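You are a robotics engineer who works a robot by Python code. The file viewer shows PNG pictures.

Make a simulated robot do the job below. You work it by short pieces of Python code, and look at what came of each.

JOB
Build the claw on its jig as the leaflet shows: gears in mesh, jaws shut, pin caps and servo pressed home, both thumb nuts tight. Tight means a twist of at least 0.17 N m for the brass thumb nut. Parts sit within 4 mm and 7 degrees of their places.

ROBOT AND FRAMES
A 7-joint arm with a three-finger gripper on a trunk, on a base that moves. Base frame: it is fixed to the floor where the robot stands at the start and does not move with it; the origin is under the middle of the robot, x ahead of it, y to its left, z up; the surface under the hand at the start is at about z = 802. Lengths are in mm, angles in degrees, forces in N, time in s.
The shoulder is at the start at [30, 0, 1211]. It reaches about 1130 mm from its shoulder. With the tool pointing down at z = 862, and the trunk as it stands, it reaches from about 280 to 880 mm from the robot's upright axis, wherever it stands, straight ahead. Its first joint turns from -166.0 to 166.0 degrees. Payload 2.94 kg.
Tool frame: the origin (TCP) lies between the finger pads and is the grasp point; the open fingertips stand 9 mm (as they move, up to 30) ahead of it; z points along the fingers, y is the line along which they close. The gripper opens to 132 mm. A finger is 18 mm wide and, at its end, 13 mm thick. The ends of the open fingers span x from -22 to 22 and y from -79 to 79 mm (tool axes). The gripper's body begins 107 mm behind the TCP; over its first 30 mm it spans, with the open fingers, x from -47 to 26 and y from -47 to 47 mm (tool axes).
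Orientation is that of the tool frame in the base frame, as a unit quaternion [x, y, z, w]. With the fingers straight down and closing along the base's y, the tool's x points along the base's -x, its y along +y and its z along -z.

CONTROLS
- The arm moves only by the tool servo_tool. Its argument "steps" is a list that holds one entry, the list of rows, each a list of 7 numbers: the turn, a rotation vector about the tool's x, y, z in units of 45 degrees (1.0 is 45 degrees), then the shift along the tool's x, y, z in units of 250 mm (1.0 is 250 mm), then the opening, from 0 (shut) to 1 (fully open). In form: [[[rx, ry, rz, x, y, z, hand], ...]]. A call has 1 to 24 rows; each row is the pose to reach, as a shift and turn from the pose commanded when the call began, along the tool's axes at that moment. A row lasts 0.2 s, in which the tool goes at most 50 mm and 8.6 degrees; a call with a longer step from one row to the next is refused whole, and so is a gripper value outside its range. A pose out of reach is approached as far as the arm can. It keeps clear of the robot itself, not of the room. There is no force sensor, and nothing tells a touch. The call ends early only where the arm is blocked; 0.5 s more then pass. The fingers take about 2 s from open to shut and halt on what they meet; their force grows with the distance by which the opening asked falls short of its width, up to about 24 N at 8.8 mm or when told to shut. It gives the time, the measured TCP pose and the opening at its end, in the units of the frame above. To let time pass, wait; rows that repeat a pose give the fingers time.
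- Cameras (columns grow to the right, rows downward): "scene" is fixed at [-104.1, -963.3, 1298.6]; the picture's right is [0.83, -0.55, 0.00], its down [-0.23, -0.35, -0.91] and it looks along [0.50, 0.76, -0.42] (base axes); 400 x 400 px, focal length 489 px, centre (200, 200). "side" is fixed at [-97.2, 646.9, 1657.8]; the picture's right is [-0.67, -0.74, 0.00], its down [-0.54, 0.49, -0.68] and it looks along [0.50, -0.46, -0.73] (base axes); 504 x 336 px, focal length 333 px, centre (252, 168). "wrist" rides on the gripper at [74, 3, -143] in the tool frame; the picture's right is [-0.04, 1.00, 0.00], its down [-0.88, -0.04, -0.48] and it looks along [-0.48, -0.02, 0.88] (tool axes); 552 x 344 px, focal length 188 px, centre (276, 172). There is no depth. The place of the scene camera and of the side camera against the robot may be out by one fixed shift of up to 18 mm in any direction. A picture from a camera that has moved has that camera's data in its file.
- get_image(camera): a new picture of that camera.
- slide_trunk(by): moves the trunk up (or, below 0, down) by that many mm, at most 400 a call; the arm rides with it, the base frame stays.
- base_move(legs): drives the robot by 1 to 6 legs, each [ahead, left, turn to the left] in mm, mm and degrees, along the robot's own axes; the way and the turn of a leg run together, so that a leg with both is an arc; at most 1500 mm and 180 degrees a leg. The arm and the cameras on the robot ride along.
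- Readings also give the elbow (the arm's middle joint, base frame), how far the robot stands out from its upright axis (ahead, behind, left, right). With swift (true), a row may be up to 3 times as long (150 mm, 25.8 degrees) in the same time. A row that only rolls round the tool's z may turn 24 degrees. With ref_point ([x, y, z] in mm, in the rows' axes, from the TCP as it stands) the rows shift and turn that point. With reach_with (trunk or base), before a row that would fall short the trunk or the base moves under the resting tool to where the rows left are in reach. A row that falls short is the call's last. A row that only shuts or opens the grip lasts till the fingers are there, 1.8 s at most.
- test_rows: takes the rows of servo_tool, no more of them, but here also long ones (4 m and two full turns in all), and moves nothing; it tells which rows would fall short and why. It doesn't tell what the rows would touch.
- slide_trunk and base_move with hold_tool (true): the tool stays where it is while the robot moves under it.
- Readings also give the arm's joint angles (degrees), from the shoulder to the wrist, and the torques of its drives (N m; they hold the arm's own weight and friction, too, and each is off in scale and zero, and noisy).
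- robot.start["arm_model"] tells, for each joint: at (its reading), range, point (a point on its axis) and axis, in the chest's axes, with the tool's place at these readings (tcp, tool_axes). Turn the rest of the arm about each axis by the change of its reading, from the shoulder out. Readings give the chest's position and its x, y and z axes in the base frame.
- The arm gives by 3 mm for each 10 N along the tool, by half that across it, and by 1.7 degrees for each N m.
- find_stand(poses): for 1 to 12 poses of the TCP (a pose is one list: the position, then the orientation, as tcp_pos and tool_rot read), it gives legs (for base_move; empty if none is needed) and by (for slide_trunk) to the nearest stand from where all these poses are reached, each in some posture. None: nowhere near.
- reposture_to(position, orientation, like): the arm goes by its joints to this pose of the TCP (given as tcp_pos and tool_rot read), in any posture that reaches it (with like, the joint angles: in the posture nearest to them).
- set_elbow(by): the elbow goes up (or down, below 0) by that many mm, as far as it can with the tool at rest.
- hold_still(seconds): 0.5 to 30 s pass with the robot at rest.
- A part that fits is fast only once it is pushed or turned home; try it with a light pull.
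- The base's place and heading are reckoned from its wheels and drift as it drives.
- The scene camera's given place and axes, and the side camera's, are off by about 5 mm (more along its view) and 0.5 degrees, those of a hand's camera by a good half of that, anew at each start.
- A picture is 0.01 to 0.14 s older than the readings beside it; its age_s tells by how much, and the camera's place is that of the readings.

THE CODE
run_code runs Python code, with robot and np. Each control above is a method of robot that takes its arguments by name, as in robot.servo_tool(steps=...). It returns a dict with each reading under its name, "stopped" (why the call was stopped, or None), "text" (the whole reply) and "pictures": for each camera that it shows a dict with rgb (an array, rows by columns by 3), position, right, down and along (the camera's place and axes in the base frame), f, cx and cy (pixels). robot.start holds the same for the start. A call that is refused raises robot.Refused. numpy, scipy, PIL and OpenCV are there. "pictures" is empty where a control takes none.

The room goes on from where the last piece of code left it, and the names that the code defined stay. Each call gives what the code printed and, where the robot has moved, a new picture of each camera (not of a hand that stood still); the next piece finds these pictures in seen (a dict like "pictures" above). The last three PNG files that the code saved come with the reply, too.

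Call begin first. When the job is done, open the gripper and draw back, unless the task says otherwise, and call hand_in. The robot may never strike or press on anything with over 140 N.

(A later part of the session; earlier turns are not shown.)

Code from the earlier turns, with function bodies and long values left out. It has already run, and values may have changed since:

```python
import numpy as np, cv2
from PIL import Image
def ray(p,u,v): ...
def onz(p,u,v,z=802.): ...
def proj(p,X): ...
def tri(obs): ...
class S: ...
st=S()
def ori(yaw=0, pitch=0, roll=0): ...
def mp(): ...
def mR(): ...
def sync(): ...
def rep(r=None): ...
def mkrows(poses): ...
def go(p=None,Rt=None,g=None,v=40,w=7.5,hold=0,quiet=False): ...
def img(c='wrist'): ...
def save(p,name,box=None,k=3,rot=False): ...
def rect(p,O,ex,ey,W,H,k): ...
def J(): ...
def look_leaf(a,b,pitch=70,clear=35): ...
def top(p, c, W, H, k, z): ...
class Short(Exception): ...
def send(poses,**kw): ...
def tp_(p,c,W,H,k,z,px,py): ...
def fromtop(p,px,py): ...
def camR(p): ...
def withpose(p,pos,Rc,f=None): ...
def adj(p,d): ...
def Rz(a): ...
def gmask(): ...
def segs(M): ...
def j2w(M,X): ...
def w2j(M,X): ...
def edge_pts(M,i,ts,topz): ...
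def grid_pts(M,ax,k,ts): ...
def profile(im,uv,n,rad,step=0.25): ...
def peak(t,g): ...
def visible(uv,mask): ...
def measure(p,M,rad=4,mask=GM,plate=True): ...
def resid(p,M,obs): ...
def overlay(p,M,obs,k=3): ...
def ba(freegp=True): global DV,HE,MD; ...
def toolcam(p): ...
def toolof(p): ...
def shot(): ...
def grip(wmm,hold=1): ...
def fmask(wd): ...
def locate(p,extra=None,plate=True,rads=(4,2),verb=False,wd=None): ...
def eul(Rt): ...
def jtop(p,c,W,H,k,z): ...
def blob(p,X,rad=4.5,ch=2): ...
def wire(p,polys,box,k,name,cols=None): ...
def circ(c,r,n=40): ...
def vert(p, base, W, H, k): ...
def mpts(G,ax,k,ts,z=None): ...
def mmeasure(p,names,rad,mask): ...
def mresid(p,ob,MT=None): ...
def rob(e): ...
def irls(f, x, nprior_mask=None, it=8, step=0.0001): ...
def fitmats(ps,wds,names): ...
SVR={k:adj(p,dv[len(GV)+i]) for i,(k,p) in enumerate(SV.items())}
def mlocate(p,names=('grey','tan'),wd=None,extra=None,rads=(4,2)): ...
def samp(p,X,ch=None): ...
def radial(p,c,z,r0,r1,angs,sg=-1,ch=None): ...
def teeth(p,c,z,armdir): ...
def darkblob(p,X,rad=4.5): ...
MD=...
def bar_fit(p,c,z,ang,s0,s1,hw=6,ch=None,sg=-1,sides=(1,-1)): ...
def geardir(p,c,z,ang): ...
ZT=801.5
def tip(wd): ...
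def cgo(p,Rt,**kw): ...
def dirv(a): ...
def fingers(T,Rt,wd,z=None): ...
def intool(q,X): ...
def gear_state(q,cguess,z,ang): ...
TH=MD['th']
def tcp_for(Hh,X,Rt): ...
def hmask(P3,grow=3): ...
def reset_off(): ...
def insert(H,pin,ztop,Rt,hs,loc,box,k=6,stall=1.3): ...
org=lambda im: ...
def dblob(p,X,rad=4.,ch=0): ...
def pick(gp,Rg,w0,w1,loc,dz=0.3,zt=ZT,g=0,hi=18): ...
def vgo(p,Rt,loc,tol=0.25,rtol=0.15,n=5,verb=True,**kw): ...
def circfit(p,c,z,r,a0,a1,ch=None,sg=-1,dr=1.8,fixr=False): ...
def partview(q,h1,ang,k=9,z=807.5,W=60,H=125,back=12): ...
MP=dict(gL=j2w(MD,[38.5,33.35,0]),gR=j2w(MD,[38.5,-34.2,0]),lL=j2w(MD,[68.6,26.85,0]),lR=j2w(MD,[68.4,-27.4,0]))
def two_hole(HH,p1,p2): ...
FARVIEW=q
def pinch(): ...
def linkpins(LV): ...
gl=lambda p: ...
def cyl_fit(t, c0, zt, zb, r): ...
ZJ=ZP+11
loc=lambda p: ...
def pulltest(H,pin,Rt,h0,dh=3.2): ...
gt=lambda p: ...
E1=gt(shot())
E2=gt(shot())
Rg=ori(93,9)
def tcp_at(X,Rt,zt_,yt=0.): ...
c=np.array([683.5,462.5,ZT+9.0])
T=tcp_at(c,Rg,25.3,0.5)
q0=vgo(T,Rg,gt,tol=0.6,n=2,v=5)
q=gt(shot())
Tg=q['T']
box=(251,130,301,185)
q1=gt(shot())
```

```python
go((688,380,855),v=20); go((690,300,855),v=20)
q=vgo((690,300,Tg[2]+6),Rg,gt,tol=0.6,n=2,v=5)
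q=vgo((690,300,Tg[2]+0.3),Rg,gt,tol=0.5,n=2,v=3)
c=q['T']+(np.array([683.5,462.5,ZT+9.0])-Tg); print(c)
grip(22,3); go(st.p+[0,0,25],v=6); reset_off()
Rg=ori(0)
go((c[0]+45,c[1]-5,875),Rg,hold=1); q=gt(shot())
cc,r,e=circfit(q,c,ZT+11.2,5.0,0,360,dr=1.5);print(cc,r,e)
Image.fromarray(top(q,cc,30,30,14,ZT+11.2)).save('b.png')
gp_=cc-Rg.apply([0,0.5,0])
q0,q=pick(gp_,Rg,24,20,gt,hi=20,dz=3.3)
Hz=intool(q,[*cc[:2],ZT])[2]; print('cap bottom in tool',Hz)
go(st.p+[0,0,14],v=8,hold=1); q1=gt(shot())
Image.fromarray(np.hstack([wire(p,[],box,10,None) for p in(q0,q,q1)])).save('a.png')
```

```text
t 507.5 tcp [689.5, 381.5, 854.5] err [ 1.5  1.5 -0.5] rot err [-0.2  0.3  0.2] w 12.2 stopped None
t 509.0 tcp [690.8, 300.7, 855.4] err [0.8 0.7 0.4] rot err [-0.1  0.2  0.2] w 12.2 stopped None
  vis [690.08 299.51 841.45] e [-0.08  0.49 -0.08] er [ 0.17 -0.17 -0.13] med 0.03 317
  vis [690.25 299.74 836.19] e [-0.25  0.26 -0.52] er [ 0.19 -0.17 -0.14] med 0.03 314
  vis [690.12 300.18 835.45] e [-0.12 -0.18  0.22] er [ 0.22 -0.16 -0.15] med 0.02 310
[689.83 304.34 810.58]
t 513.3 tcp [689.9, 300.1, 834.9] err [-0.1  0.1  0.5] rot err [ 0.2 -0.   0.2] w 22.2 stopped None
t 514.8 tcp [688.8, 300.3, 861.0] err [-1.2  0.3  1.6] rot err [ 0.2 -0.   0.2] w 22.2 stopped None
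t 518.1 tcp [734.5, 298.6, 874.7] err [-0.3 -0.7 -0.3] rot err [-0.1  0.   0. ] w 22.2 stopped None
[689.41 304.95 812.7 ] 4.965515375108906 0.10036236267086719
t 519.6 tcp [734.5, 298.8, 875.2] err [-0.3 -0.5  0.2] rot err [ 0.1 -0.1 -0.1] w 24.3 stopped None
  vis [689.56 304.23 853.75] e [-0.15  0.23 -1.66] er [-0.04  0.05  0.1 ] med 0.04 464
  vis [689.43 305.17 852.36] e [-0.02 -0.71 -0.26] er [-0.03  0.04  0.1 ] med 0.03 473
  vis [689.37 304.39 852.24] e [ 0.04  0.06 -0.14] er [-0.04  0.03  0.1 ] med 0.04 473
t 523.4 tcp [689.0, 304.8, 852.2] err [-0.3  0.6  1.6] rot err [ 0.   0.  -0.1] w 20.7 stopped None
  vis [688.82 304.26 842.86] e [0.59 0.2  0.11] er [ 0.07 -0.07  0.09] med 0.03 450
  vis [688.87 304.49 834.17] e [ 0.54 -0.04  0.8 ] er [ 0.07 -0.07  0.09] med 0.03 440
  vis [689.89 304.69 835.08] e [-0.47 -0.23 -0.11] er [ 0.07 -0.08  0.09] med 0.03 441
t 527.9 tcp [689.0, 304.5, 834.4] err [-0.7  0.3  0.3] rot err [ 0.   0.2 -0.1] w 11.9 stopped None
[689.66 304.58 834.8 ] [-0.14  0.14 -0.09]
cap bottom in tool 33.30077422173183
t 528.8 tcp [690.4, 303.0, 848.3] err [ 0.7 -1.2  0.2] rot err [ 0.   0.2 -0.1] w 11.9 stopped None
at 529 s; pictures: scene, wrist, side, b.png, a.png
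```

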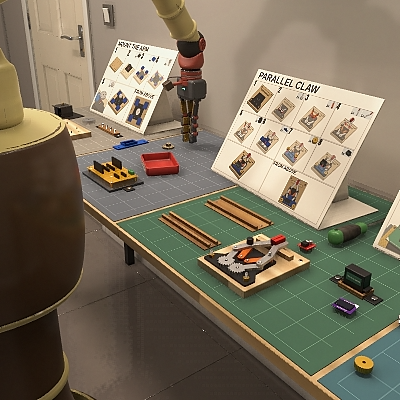

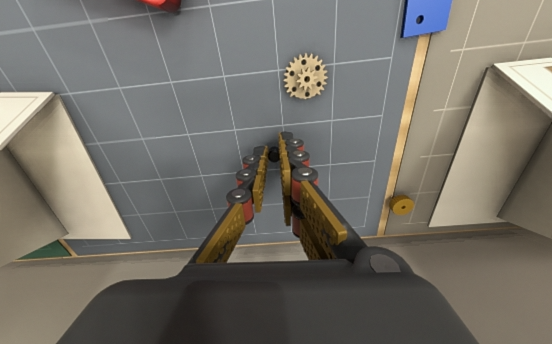

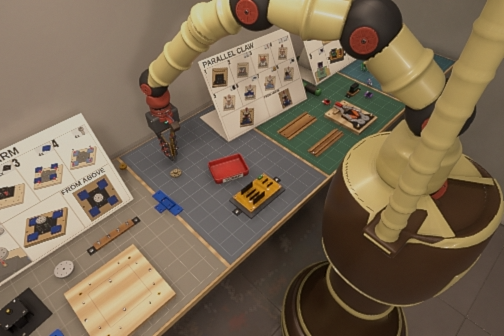

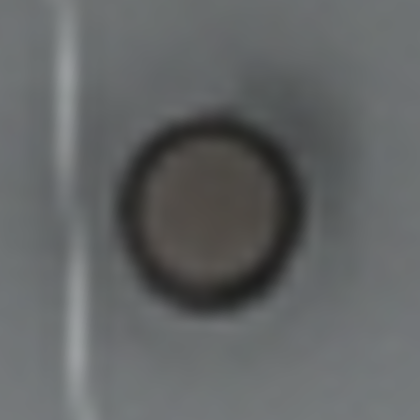

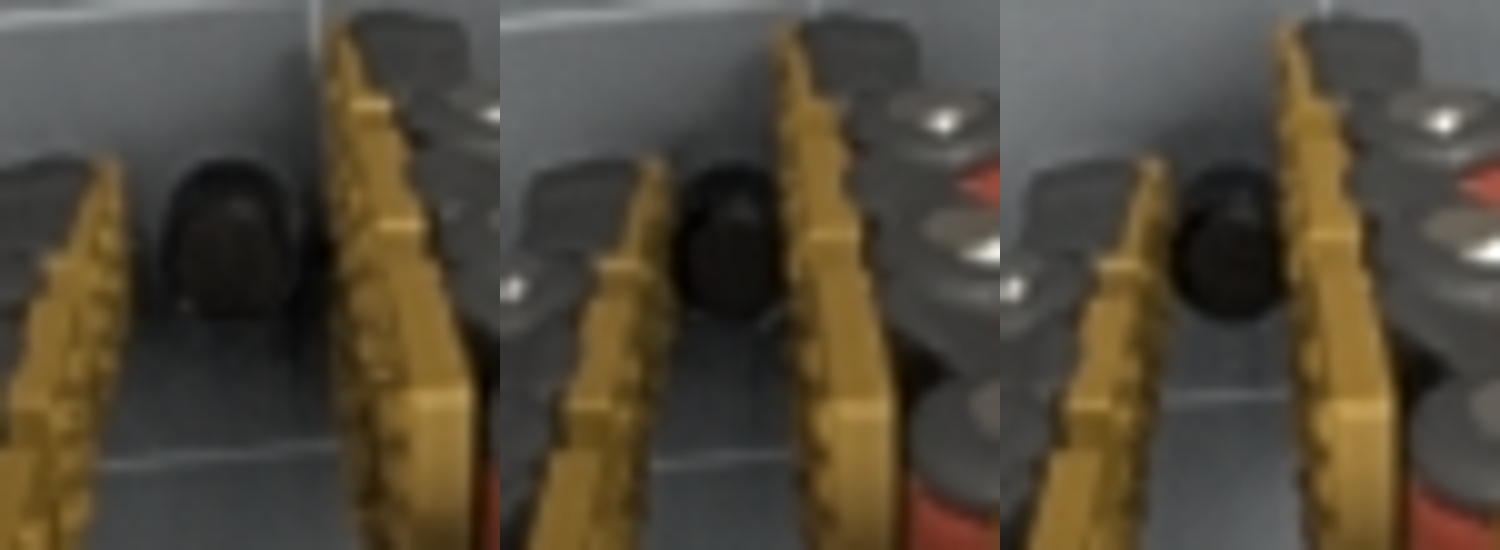

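```python
go(st.p+[0,0,80]); reset_off()
go((560,150,950),ori(3)); go((470,-200,940)); go(j2w(MD,[96,-48,888]),ori(TH),hold=1)
t=toolcam(shot()); print(cyl_fit(t,(0.5,0.6),Hz-10.8,Hz,6.5))
H=np.array([0.2,0.6,Hz]);Rt=ori(TH)
go(tcp_for(H,MP['lR']+[0,0,ZJ+20],Rt),Rt)
q=vgo(tcp_for(H,MP['lR']+[0,0,ZJ+12.5],Rt),Rt,loc,tol=0.35,n=6)
q,ok=insert(H,MP['lR'],ZJ,Rt,(9.5,7.5,5.5,3.5,1.5,0),loc,(256,130,291,180),k=8,stall=1.5)
```

```text
t 529.6 tcp [689.2, 304.4, 927.3] err [-0.5  0.2 -0.8] rot err [-0.1  0.3 -0.1] w 11.9 stopped None
t 531.9 tcp [559.4, 149.0, 951.5] err [-0.6 -1.   1.5] rot err [-0.   0.2 -0. ] w 11.9 stopped None
t 535.0 tcp [472.3, -201.2, 939.9] err [ 2.3 -1.2 -0.1] rot err [-0.   0.2 -0. ] w 11.9 stopped None
t 536.9 tcp [449.7, -397.4, 888.1] err [ 0.7 -1.1  0.1] rot err [-0.1  0.2 -0.1] w 11.9 stopped None
[(array([-0.4 ,  0.67, 33.3 ]), np.float64(0.10494635347879078)), (array([ 0.31,  0.74, 22.5 ]), np.float64(0.09665056218133876))]
t 538.1 tcp [419.9, -376.2, 886.8] err [-0.4  0.9  1.4] rot err [-0.   0.1 -0.1] w 11.9 stopped None
  vis [ 421.43 -376.95  878.81] e [-1.14 -0.19 -0.87] er [-0.05 -0.2   0.18] med 0.06 523
  vis [ 420.2  -376.84  878.37] e [ 0.09 -0.3  -0.43] er [-0.03 -0.18  0.17] med 0.06 521
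  vis [ 420.23 -376.89  878.13] e [ 0.07 -0.26 -0.19] er [-0.02 -0.18  0.18] med 0.06 520
9.5 hole-pin [-0.86  0.16  8.42] eul [0.03 0.18 2.91] [-27.39, -20.78, -7.3] 11.9 med 0.06
7.5 hole-pin [-0.    0.08  7.03] eul [0.03 0.18 2.88] [-27.07, -20.49, -7.34] 11.9 med 0.06
5.5 hole-pin [-0.26 -0.02  4.84] eul [0.03 0.17 2.91] [-26.48, -20.38, -6.85] 11.9 med 0.06
3.5 hole-pin [-0.67 -0.08  3.14] eul [-0.02  0.1   2.91] [-26.84, -19.26, -6.09] 11.9 med 0.06
1.5 hole-pin [-0.24 -0.52  1.94] eul [0.02 0.11 2.9 ] [-26.34, -19.09, -4.96] 11.9 med 0.06
0 hole-pin [-0.25 -0.64  1.73] eul [0.01 0.08 2.89] [-23.48, -17.22, -5.1] 11.9 med 0.06
stall
at 545 s; pictures: scene, wrist, side, a.png
```

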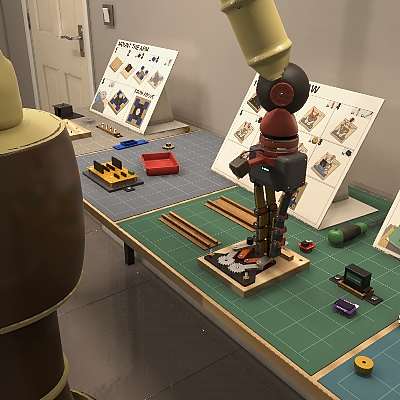

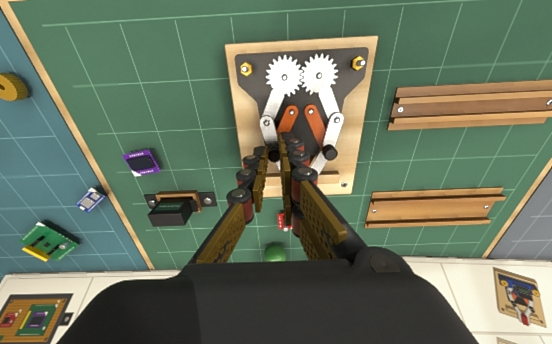

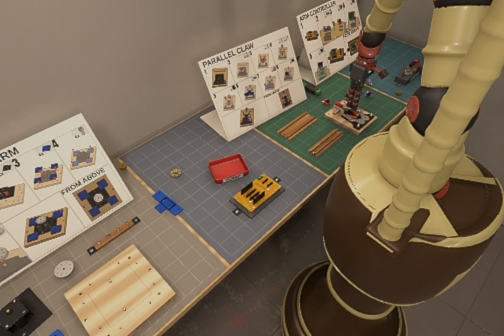

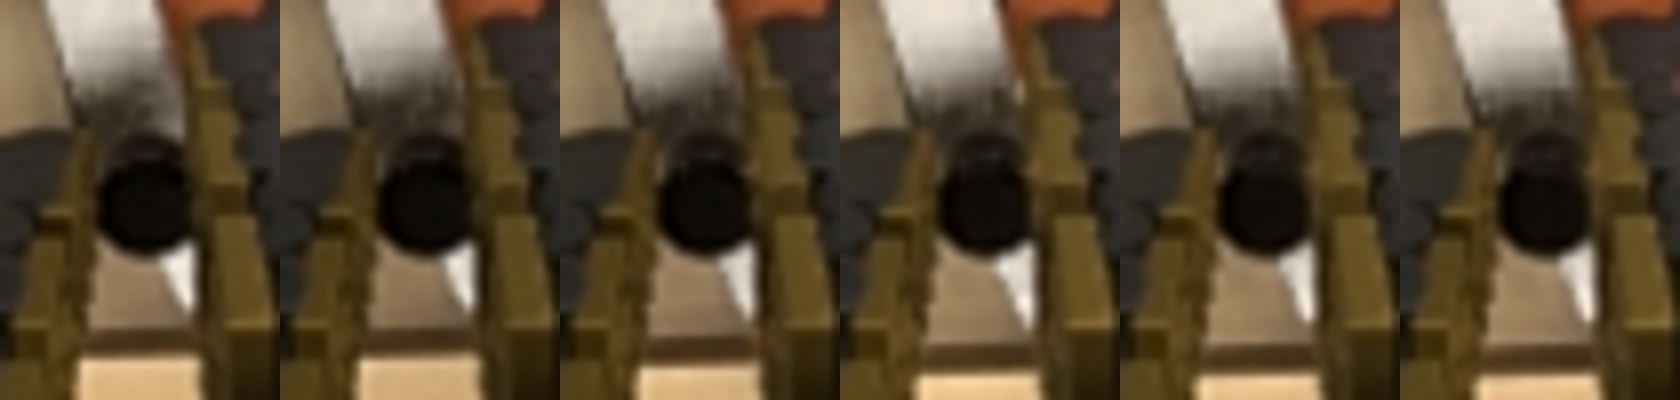

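```python
st.off[:2]+=[0.,0.3]
q,ok=insert(H,MP['lR'],ZJ,Rt,(-2.5,-5,-7.5,-10,-12.5,-15),loc,(256,130,291,180),k=8,stall=17.5)
cgo(tcp_for(H,MP['lR']+[0,0,ZJ+1.2],Rt),Rt,v=4); q=loc(shot()); print((q['T']+q['Rt'].apply(H)-MP['lR']-[0,0,ZJ])@Rz(TH),st.last['joint torques'][1:4])
```

```text
-2.5 hole-pin [-0.04 -0.72  1.48] eul [-0.05  0.17  2.85] [-21.08, -16.25, -4.85] 11.9 med 0.06
-5 hole-pin [ 0.22 -1.1   1.45] eul [-0.01  0.09  2.89] [-19.26, -13.59, -4.05] 11.9 med 0.06
-7.5 hole-pin [ 0.38 -1.43  1.32] eul [-0.1  -0.01  2.88] [-16.64, -12.02, -3.45] 11.9 med 0.06
-10 hole-pin [ 0.77 -1.46 -0.37] eul [-0.18  0.07  2.86] [-15.47, -10.56, -2.74] 11.9 med 0.06
-12.5 hole-pin [ 0.84 -1.42 -0.62] eul [-0.24 -0.02  2.86] [-13.74, -9.86, -1.52] 11.9 med 0.06
-15 hole-pin [ 0.98 -1.27 -3.13] eul [-0.04 -0.07  2.95] [-14.51, -10.29, -2.6] 11.9 med 0.06
[ 0.4  -0.16  0.6 ] [-27.05, -18.62, -5.22]
at 552 s; pictures: scene, wrist, side, a.png
```

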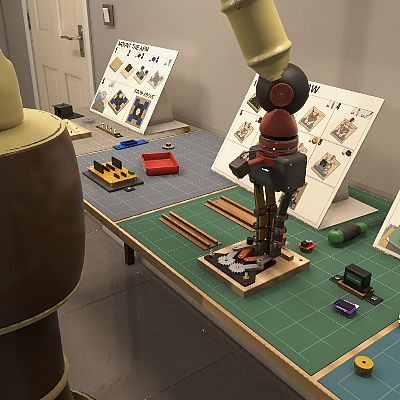

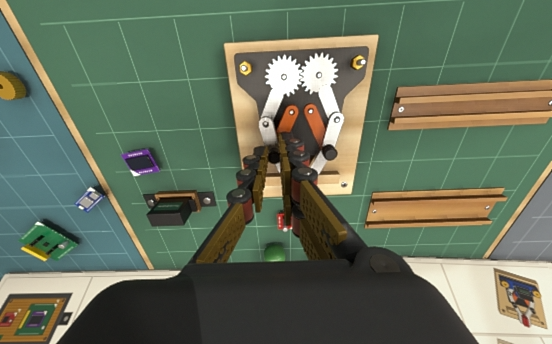

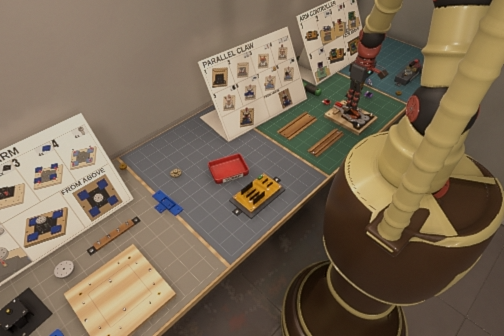

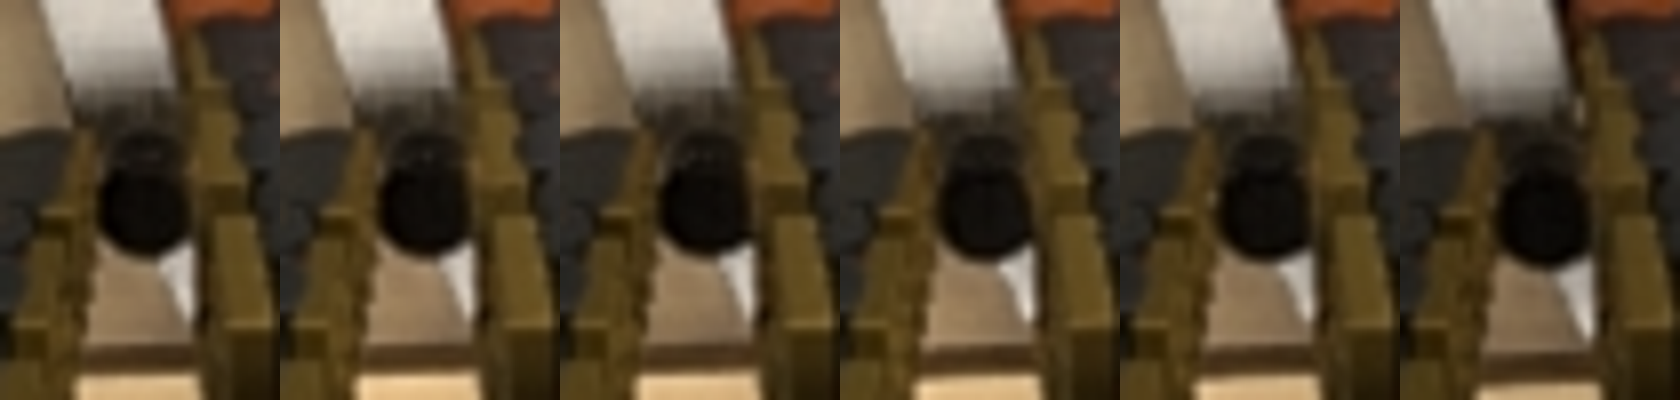

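```python
q,ok=insert(H,MP['lR'],ZJ,Rt,(-1,-2.5,-3.5),loc,(246,105,296,180),k=7,stall=5)
grip(19,3); go(st.p+[0,0,28],v=5); reset_off(); grip(80)
LV=[]
for pos,yaw in [((140,0),0),((68,-50),90),((68,110),90)]:
    go(j2w(MD,[*pos,890]),ori(TH+yaw),hold=1,quiet=True); LV.append(locate(shot()))
Image.fromarray(np.hstack([jtop(q,(75,0),90,130,6,ZJ) for q in LV])).save('b.png')
```

```text
-1 hole-pin [ 0.3  -0.56 -0.63] eul [-0.08  0.01  2.91] [-26.07, -18.09, -4.67] 11.9 med 0.06
-2.5 hole-pin [ 0.19 -0.62 -1.92] eul [-0.14 -0.05  2.92] [-26.03, -17.74, -3.38] 11.9 med 0.06
-3.5 hole-pin [ 0.37 -0.26 -2.6 ] eul [-0.23 -0.1   2.94] [-24.59, -16.86, -3.52] 11.9 med 0.06
t 556.0 tcp [420.1, -376.4, 863.3] err [0.7 0.8 2.3] rot err [-0.1 -0.  -0.2] w 18.7 stopped None
t 557.6 tcp [420.7, -377.7, 889.7] err [ 1.3 -0.5  0.7] rot err [-0.1 -0.  -0.2] w 19.6 stopped None
t 559.2 tcp [420.8, -377.2, 888.2] err [ 1.4 -0.  -0.8] rot err [ 0.1  0.2 -0.2] w 79.6 stopped None
at 565 s; pictures: scene, wrist, side, a.png, b.png
```

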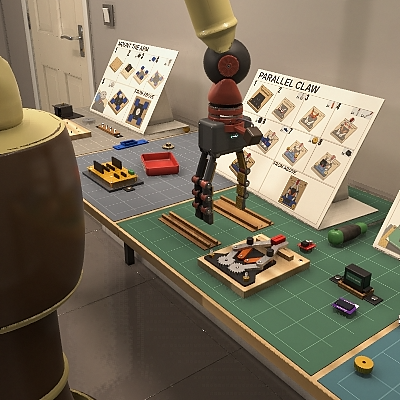

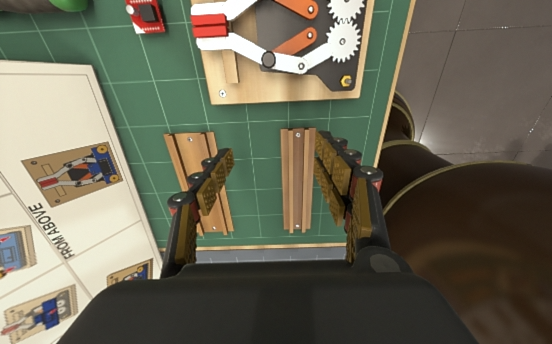

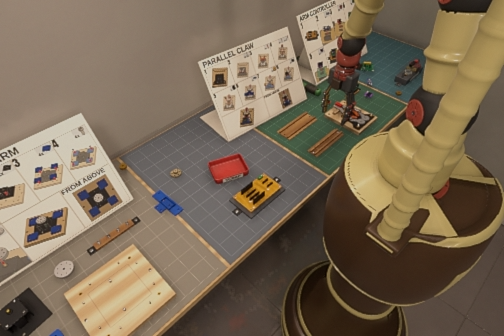

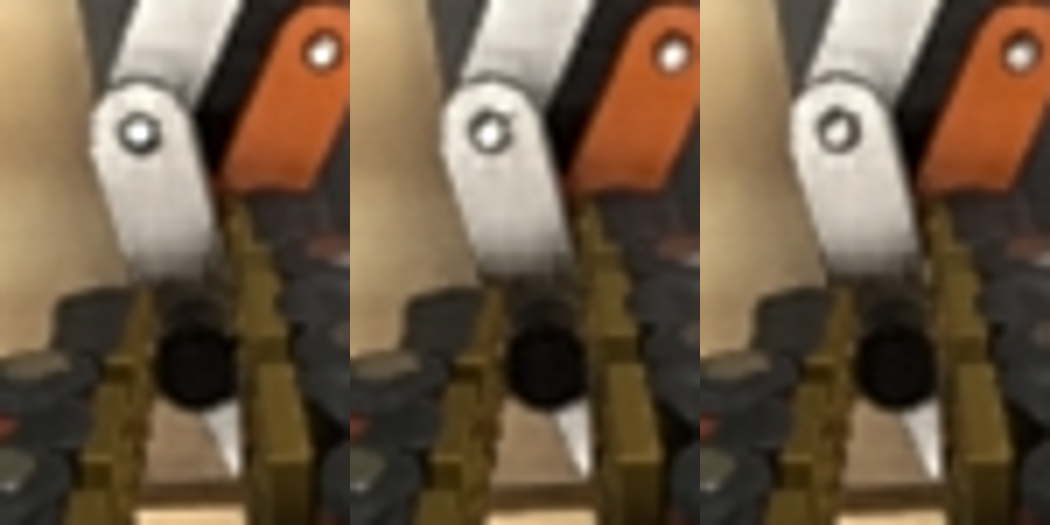

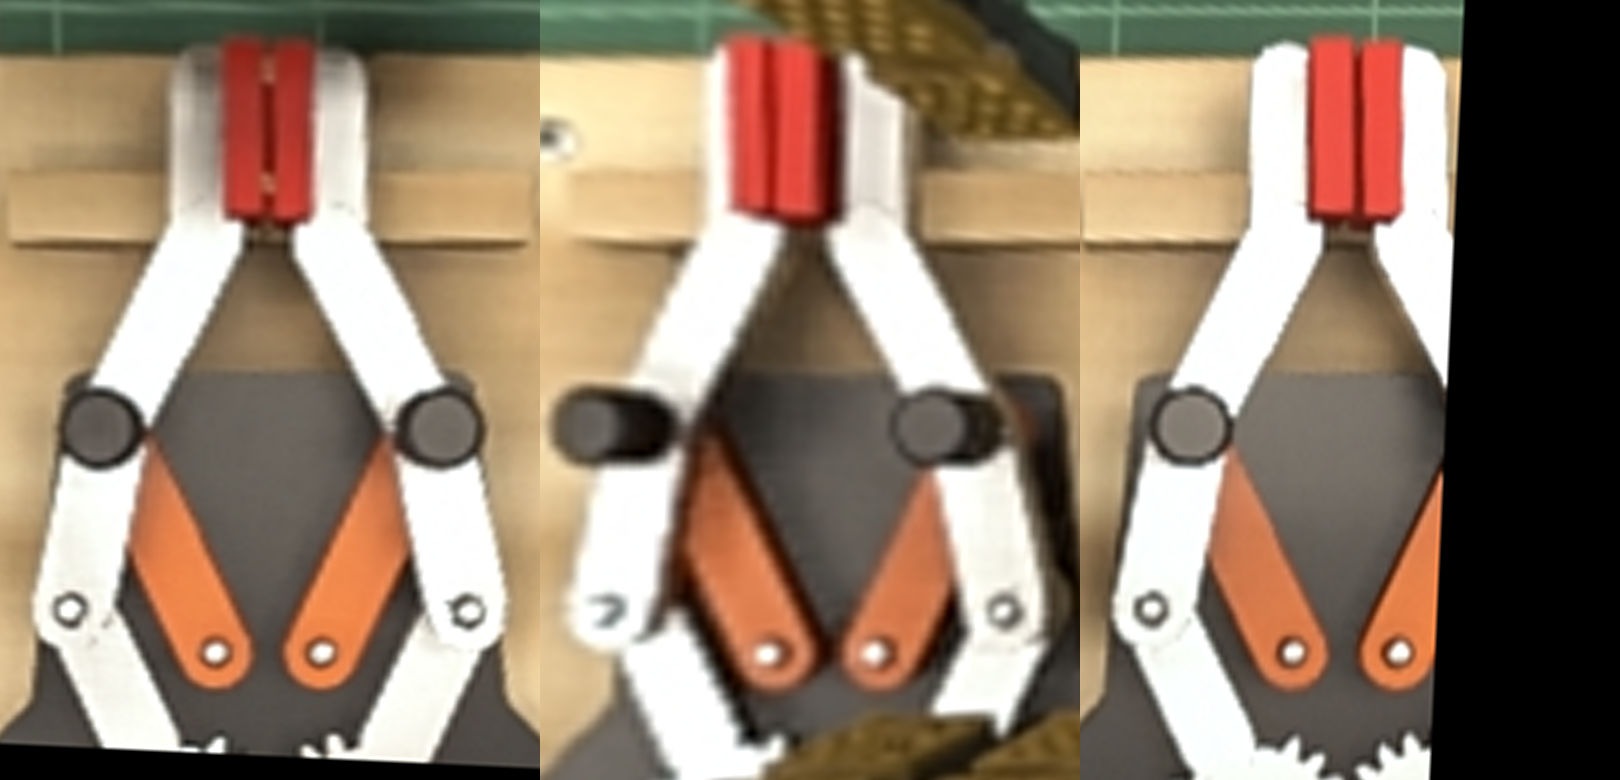

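```python
grip(48); go(j2w(MD,[100,30,900]),ori(TH+45)); go(j2w(MD,[124,0,885]),ori(TH))
pinch(); reset_off(); grip(80)
LV=[]
for pos,yaw in [((140,0),0),((90,0),0),((68,-30),90)]:
    go(j2w(MD,[*pos,890]),ori(TH+yaw),hold=1,quiet=True); LV.append(locate(shot()))
CAPS={}
for n,X in dict(L=(68.5,26.4,845),R=(68.2,-27,845)).items():
    ob=[(p,*proj(p,circfit(p,j2w(MD,X),845,5.0,0,360,dr=1.3,fixr=True)[0])) for p in LV]
    X,e=tri(ob);print(n,w2j(MD,X),e,[w2j(MD,onz(*o,845))[:2] for o in ob]); CAPS[n]=onz(*ob[0],845)
Image.fromarray(np.hstack([jtop(q,(75,0),90,130,6,845) for q in LV])).save('b.png')
```

```text
t 566.2 tcp [413.3, -240.3, 890.2] err [ 0.7 -0.2  0.2] rot err [0.2 0.1 0. ] w 47.8 stopped None
t 568.0 tcp [450.4, -317.8, 901.0] err [1.6 0.4 1. ] rot err [ 0.6  0.1 -0. ] w 47.8 stopped None
t 570.0 tcp [474.2, -347.3, 886.2] err [-0.2 -0.4  1.2] rot err [0.3 0.  0.1] w 47.8 stopped None
  vis [ 474.45 -345.76  860.8 ] e [-0.07 -0.93 -0.81] er [-0.21 -0.12 -0.23] med 0.06 391
  vis [ 474.19 -347.06  859.93] e [0.2  0.37 0.05] er [-0.21 -0.09 -0.23] med 0.07 392
t 573.7 tcp [475.5, -345.8, 859.0] err [ 1.2  1.6 -0.3] rot err [0.3 0.  0.2] w 35.7 stopped None
t 574.7 tcp [473.3, -345.8, 859.9] err [-1.   1.6  0.6] rot err [0.1 0.  0.4] w 32.4 stopped None
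t 575.7 tcp [474.7, -347.7, 859.1] err [ 0.4 -0.3 -0.2] rot err [ 0.2 -0.1  0.1] w 31.1 stopped None
t 576.9 tcp [475.1, -347.0, 860.4] err [0.8 0.4 1.1] rot err [0.1 0.1 0.1] w 43.9 stopped None
t 578.4 tcp [475.4, -346.7, 884.7] err [1.1 0.7 0.4] rot err [0.1 0.1 0.1] w 43.9 stopped None
t 579.7 tcp [475.4, -346.5, 883.1] err [ 1.1  0.9 -1.2] rot err [0.2 0.2 0.1] w 80.1 stopped None
L [ 68.52  26.2  844.19] [array([ 0.1, -0.4]), array([0.3, 0.8]), array([ 0.4, -0.3])] [array([68.84, 26.06]), array([67.46, 25.81]), array([68.95, 26.14])]
R [ 68.69 -26.53 844.62] [array([0., 0.]), array([-0., -0.]), array([0., 0.])] [array([ 68.65, -26.5 ]), array([ 68.6 , -26.42]), array([ 68.71, -26.69])]
at 585 s; pictures: scene, wrist, side, a.png, b.png
```

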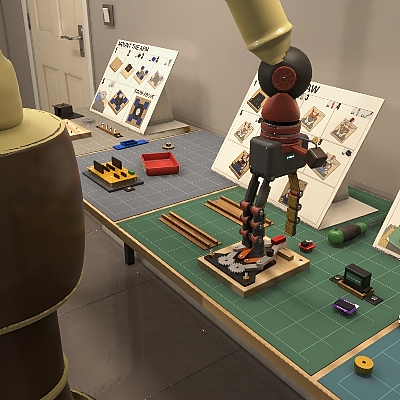

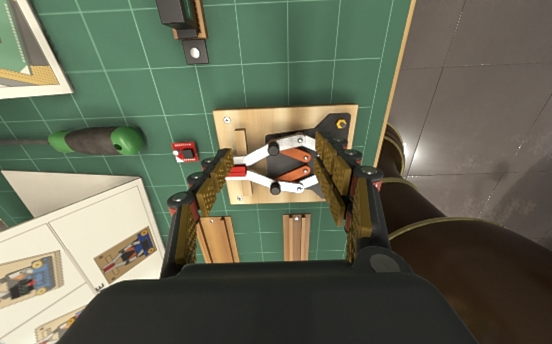

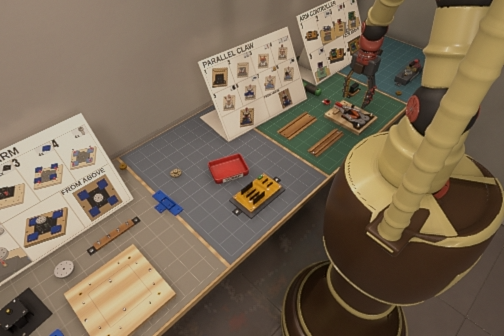

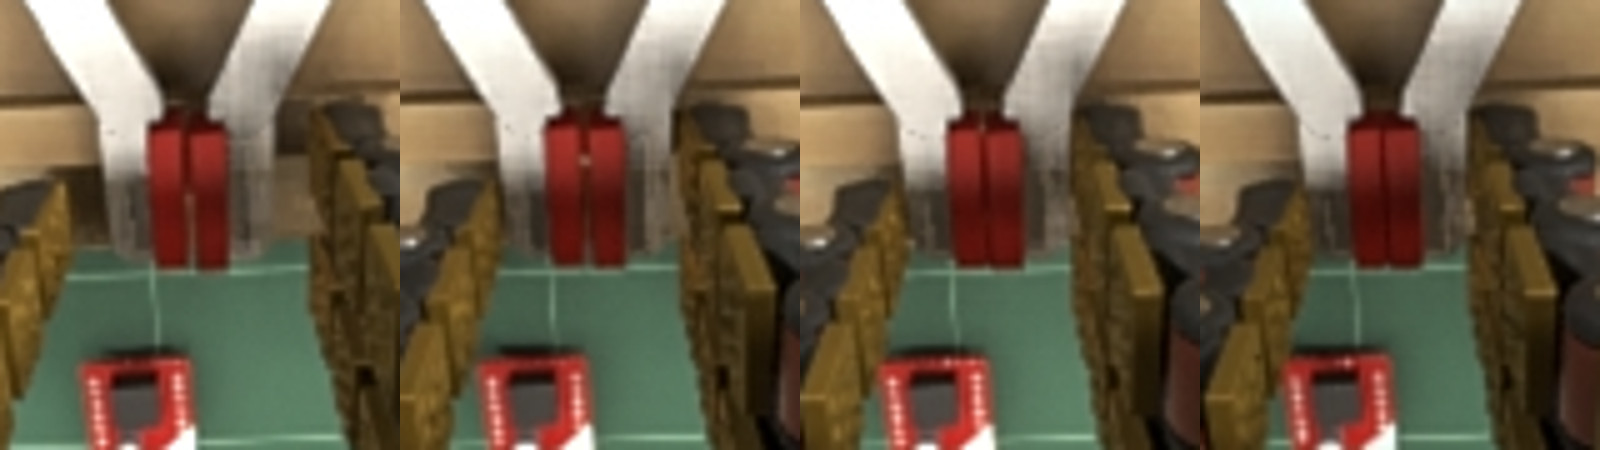

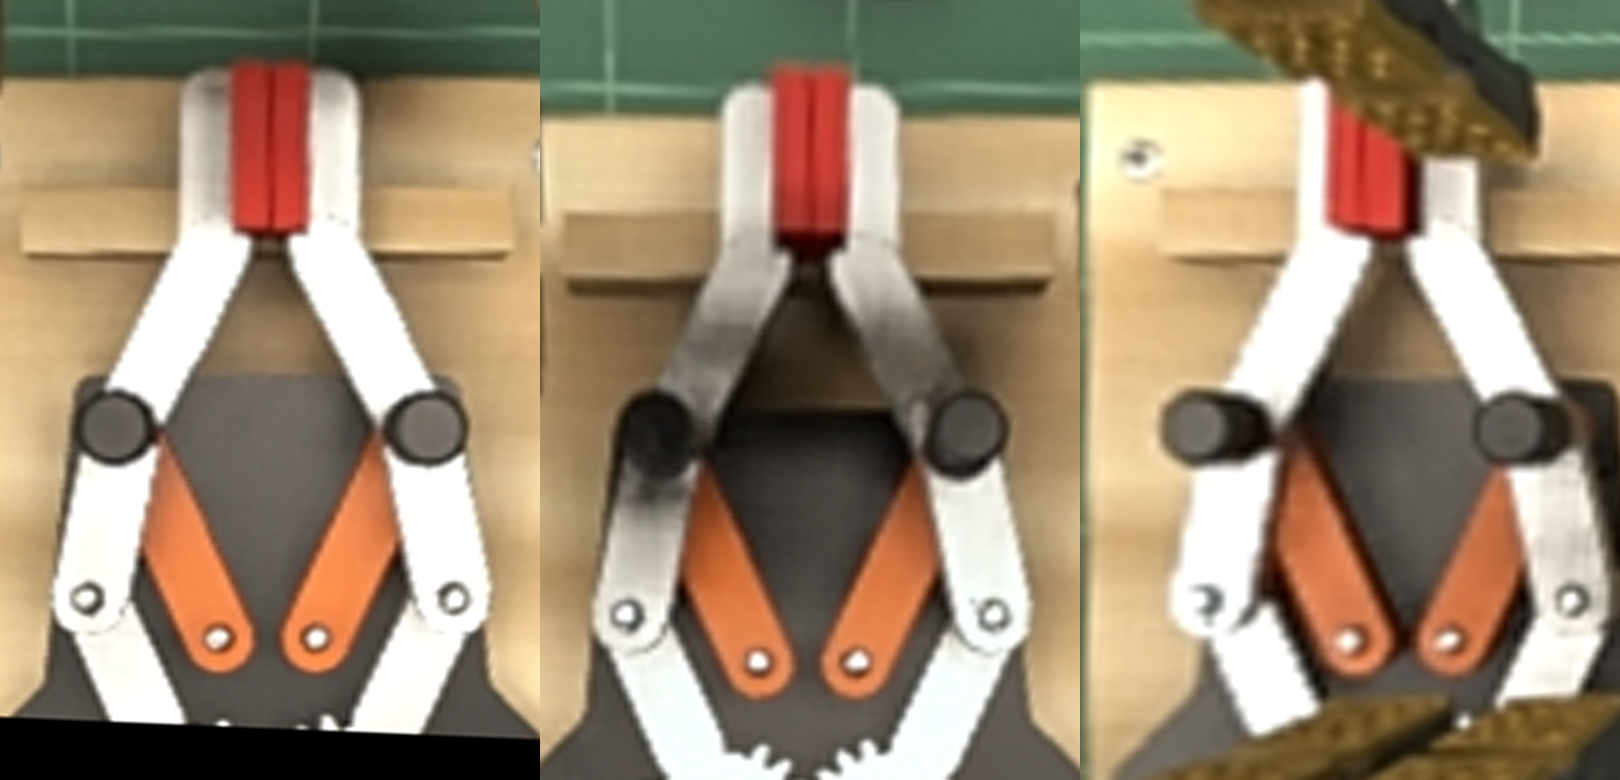

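```python
def press(X,Rt,Hp,ds,loc,comp=(-0.06,0.07)):
    q=vgo(tcp_for(Hp,X+[0,0,5],Rt),Rt,loc,tol=0.5,n=4,verb=False,v=8)
    for d in ds:
        dd=max(d,0); cgo(tcp_for(Hp,X+[comp[0]*dd,comp[1]*dd,-d],Rt),Rt,v=2.5); q=loc(shot())
        print(d,(q['T']+q['Rt'].apply(Hp)-X),eul(q['Rt']),st.last['joint torques'][1:4],st.last['gripper_width'])
    cgo(tcp_for(Hp,X+[0,0,12],Rt),Rt,v=5)
go(j2w(MD,[68,-20,895]),ori(TH)); grip(0,2)
Hp=np.array([0,-5.,tip(0)])
for n in 'RL':
    print(n); X=CAPS[n]*[1,1,0]+[0,0,844.6]
    press(X,ori(TH),Hp,(-1,1,3,7,11,15,18,9,2),loc)
```

```text
t 588.0 tcp [419.4, -369.3, 895.0] err [-0.1  0.6  0. ] rot err [ 0.3  0.  -0.3] w 80.1 stopped None
t 589.7 tcp [419.2, -369.7, 894.9] err [-0.3  0.2 -0.1] rot err [ 0.1  0.3 -0.2] w 0.0 stopped None
R
-1 [ 0.03 -0.39  1.48] [0.05 0.29 2.93] [-26.36, -20.27, -6.56] 0.0
1 [ 0.34 -0.11  1.13] [-0.02  0.26  2.92] [-25.32, -18.38, -5.65] 0.0
3 [ 0.36 -0.47  0.83] [-0.06  0.21  2.93] [-22.42, -16.67, -5.44] 0.0
7 [ 0.66 -0.94  0.52] [-0.13  0.14  2.92] [-18.22, -14.26, -4.52] 0.0
11 [ 0.86 -1.01  0.35] [-0.26  0.23  2.86] [-14.47, -11.79, -3.8] 0.0
15 [ 1.   -0.84  0.28] [-0.4   0.22  2.84] [-11.62, -8.52, -2.58] 0.0
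18 [ 1.02 -0.87  0.19] [-0.48  0.15  2.84] [-8.74, -6.01, -0.95] 0.0
9 [ 1.   -0.99  0.46] [-0.15  0.23  2.88] [-17.51, -12.67, -4.68] 0.0
2 [ 0.78 -0.79  0.98] [-0.08  0.24  2.92] [-24.03, -18.03, -5.95] 0.0
L
-1 [0.27 0.18 1.51] [0.05 0.33 2.93] [-25.49, -19.21, -5.44] 0.0
1 [0.17 0.05 1.08] [0.   0.24 2.94] [-23.0, -17.64, -5.09] 0.0
3 [ 0.24 -0.22  0.78] [-0.02  0.22  2.92] [-21.05, -16.34, -5.13] 0.0
7 [ 0.41 -0.42  0.41] [-0.11  0.15  2.9 ] [-17.01, -13.52, -3.65] 0.0
11 [ 0.74 -0.14  0.26] [-0.25  0.23  2.8 ] [-13.43, -10.74, -2.83] 0.0
15 [ 0.91 -0.17  0.08] [-0.36  0.13  2.78] [-9.75, -6.9, -1.2] 0.0
18 [ 1.03 -0.13 -0.02] [-0.45  0.06  2.75] [-7.1, -4.96, -0.46] 0.0
9 [ 1.2  -0.58  0.36] [-0.17  0.22  2.77] [-15.8, -11.59, -2.82] 0.0
2 [ 1.03 -1.    0.91] [-0.    0.28  2.87] [-22.4, -16.53, -4.9] 0.0
at 612 s; pictures: scene, wrist, side
```

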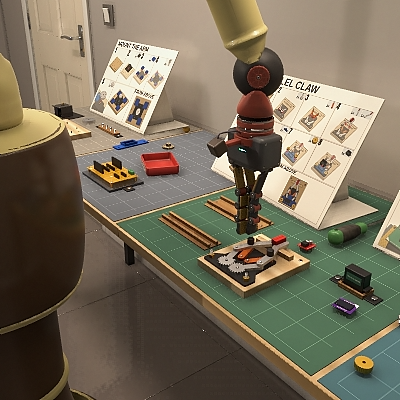

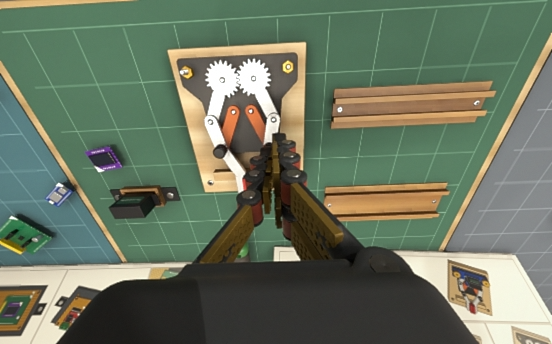

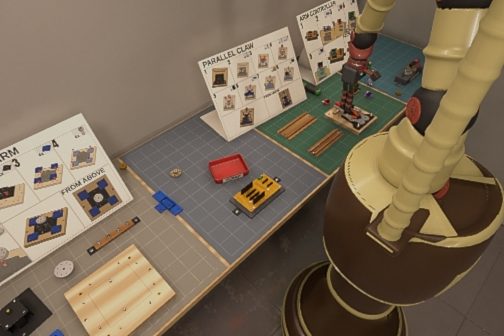

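```python
reset_off(); go(st.p+[0,0,50]); grip(70)
go((500,-50,950),ori(3)); go((520,300,940),ori(6))
BV=[]
for pos,yaw in [((560,415,880),6),((500,400,880),6),((535,400,875),96),((470,400,875),96),((545,300,875),96)]:
    go(pos,ori(yaw),hold=1,quiet=True); BV.append(gt(shot())); print(BV[-1]['med'],BV[-1]['n'])
blu=lambda im:im[...,2]
def bt(px,py): return tp_(None,(540,420),200,200,4,806,px-800,py)
BH={}
for n,pp in dict(sR=(1180,212),sL=(1223,595),lR=(1046,385),lL=(1056,457),gL=(1176,467)).items():
    X=bt(*pp); ob=[]
    for p in BV+[SVR['bridge']]:
        uv=proj(p,X)
        if visible(uv[None],fmask(70 if p is not SVR['bridge'] else 132))[0]:
            c,r,e=circfit(p,X,805.5,2.6,0,360,ch=2,sg=1,dr=1.5); 
            if e<0.15 and 2.1<r<3.4: ob.append((p,*proj(p,c)))
    if len(ob)>1: BH[n],e=tri(ob); print(n,BH[n],len(ob),np.round(np.abs(e).max(),2),r)
Image.fromarray(np.hstack([top(q,(538,425),80,135,5,805.5) for q in BV[:4]])).save('a.png')
save(BV[4],'b.png',box=(200,120,400,230),k=8)
```

```text
t 613.3 tcp [418.1, -318.4, 933.9] err [0.5 1.  1. ] rot err [-0.   0.2 -0.2] w 0.0 stopped None
t 614.8 tcp [418.1, -318.5, 934.3] err [0.5 0.9 1.4] rot err [ 0.1  0.2 -0.2] w 69.9 stopped None
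t 617.5 tcp [499.6, -51.0, 949.9] err [-0.4 -1.  -0.1] rot err [-0.   0.2 -0.1] w 69.9 stopped None
t 619.9 tcp [519.8, 299.5, 942.5] err [-0.2 -0.5  2.5] rot err [-0.1  0.1 -0.2] w 69.9 stopped None
0.06614223575149977 486
0.0759172552511269 443
0.0668798032078672 608
0.06841188852884991 598
0.0674417568867714 510
sR [586.26 424.56 806.53] 2 0.1 2.4713875268036087
sL [491.12 413.81 806.78] 4 0.1 2.731003606028667
lL [525.59 455.93 806.15] 3 0.1 2.8656131903523416
gL [522.9  425.43 806.59] 4 0.2 3.251036539693125
at 628 s; pictures: scene, wrist, side, a.png, b.png
```

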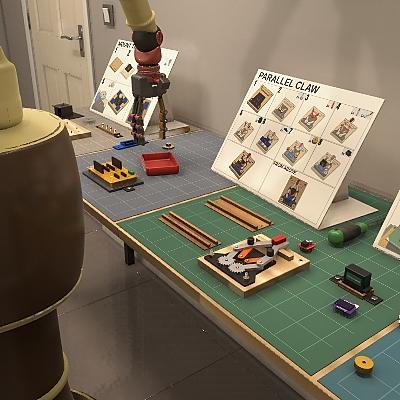

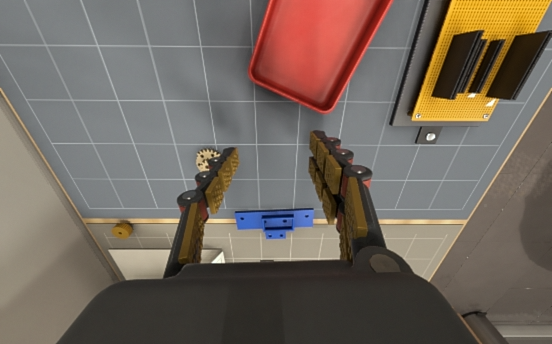

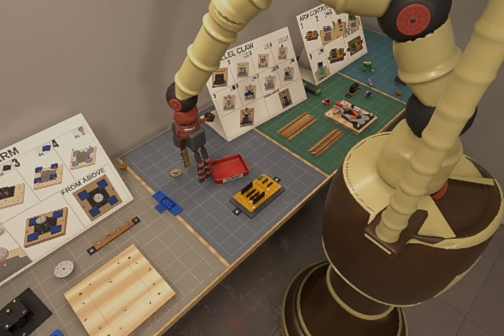

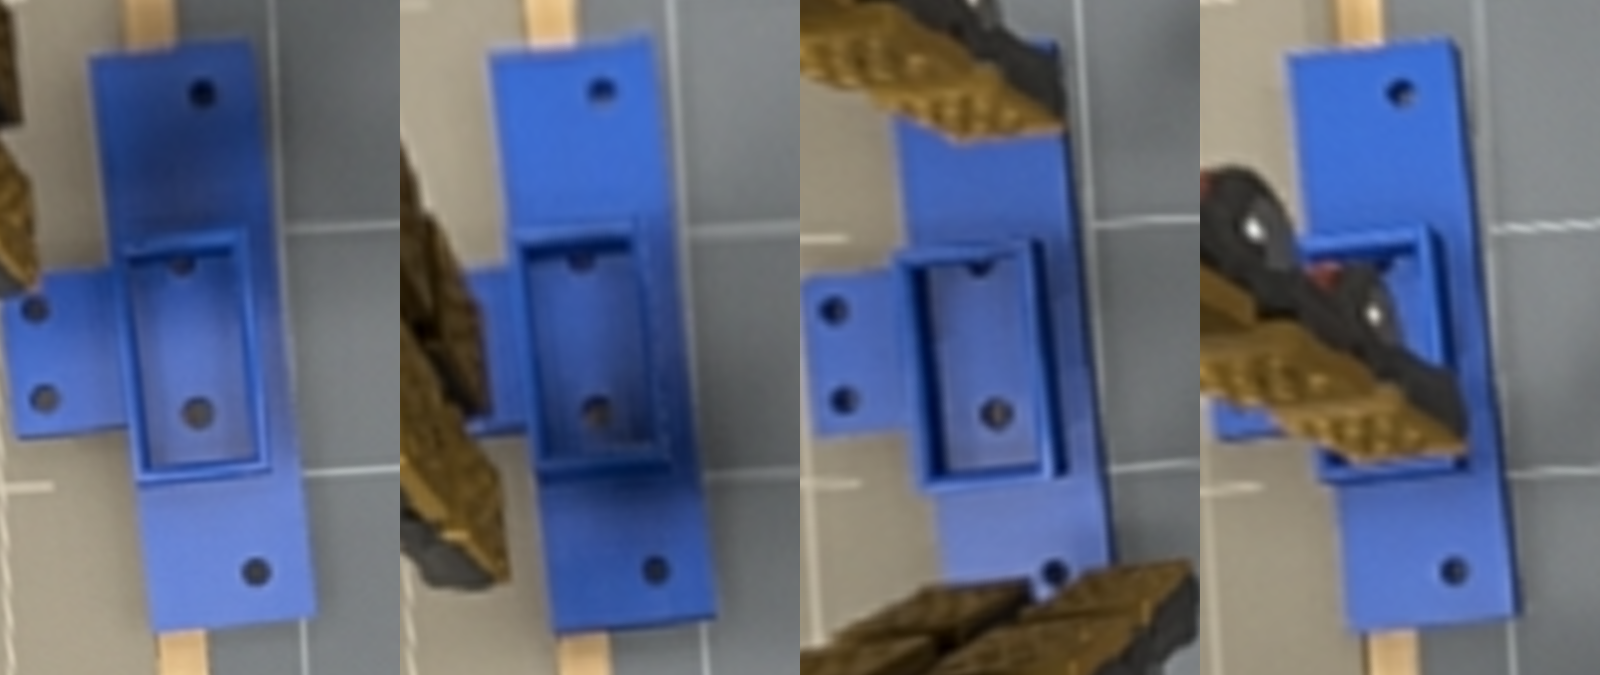

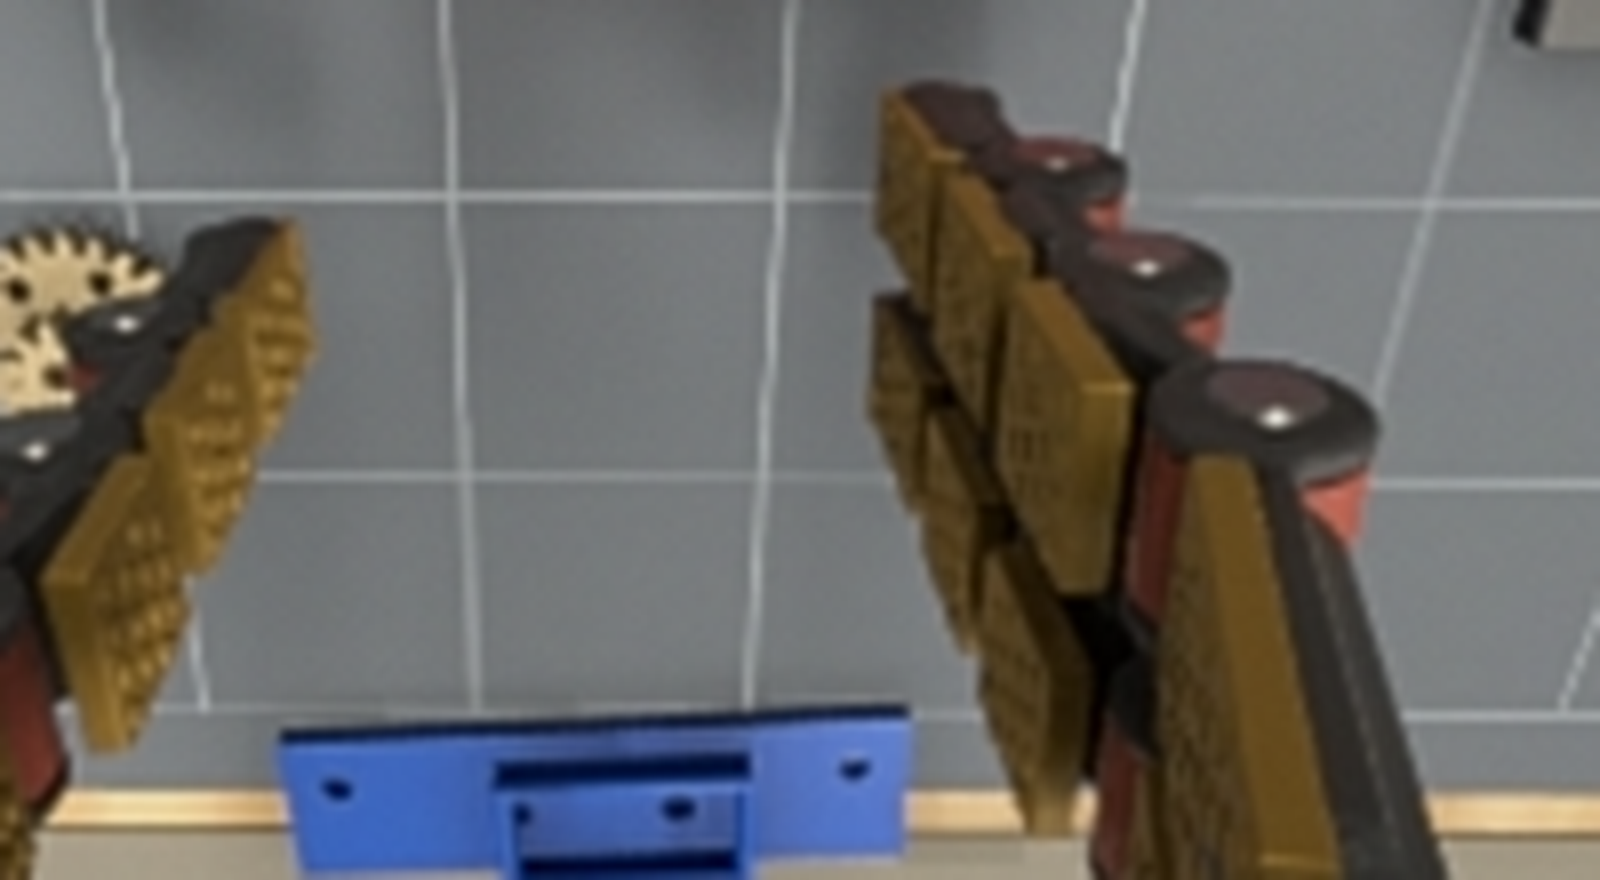

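```python
dB=BH['sR']-BH['sL'];aBr=np.degrees(np.arctan2(dB[1],dB[0]))+90
OB=(BH['sR']+BH['sL'])/2+8*dirv(aBr);OB[2]=0;print(OB,aBr,np.linalg.norm(dB))
for n in BH: print(n,(BH[n]-OB)@Rz(aBr))
def ftop(p,O,ang,c,W,H,k,z,grid=10):
    Q=Rz(ang);im=rect(p,O*[1,1,0]+Q@[c[0]+H/2,c[1]+W/2,z],Q@[0,-1,0],Q@[-1,0,0],W,H,k).copy()
    if grid:
        for t in np.arange(-200,201,grid):
            u=int((c[1]+W/2-t)*k);v=int((c[0]+H/2-t)*k);col=(255,0,0) if t==0 else (255,255,0)
            cv2.line(im,(u,0),(u,12),col,1);cv2.line(im,(0,v),(12,v),col,1)
    return im
rows=[np.hstack([ftop(q,OB,aBr,(5,5),70,50,8,z) for z in (806.5,812.5,815.5)]) for q in (BV[0],BV[1],BV[2],SVR['bridge'])]
Image.fromarray(np.vstack(rows)).save('a.png')
```

```text
[537.79 427.14   0.  ] 96.4465704641826 95.74755212925018
sR [ -8.   -47.87 806.53]
sL [ -8.    47.87 806.78]
lL [ 29.98   8.89 806.15]
gL [ -0.03  14.99 806.59]
at 628 s; pictures: a.png
```

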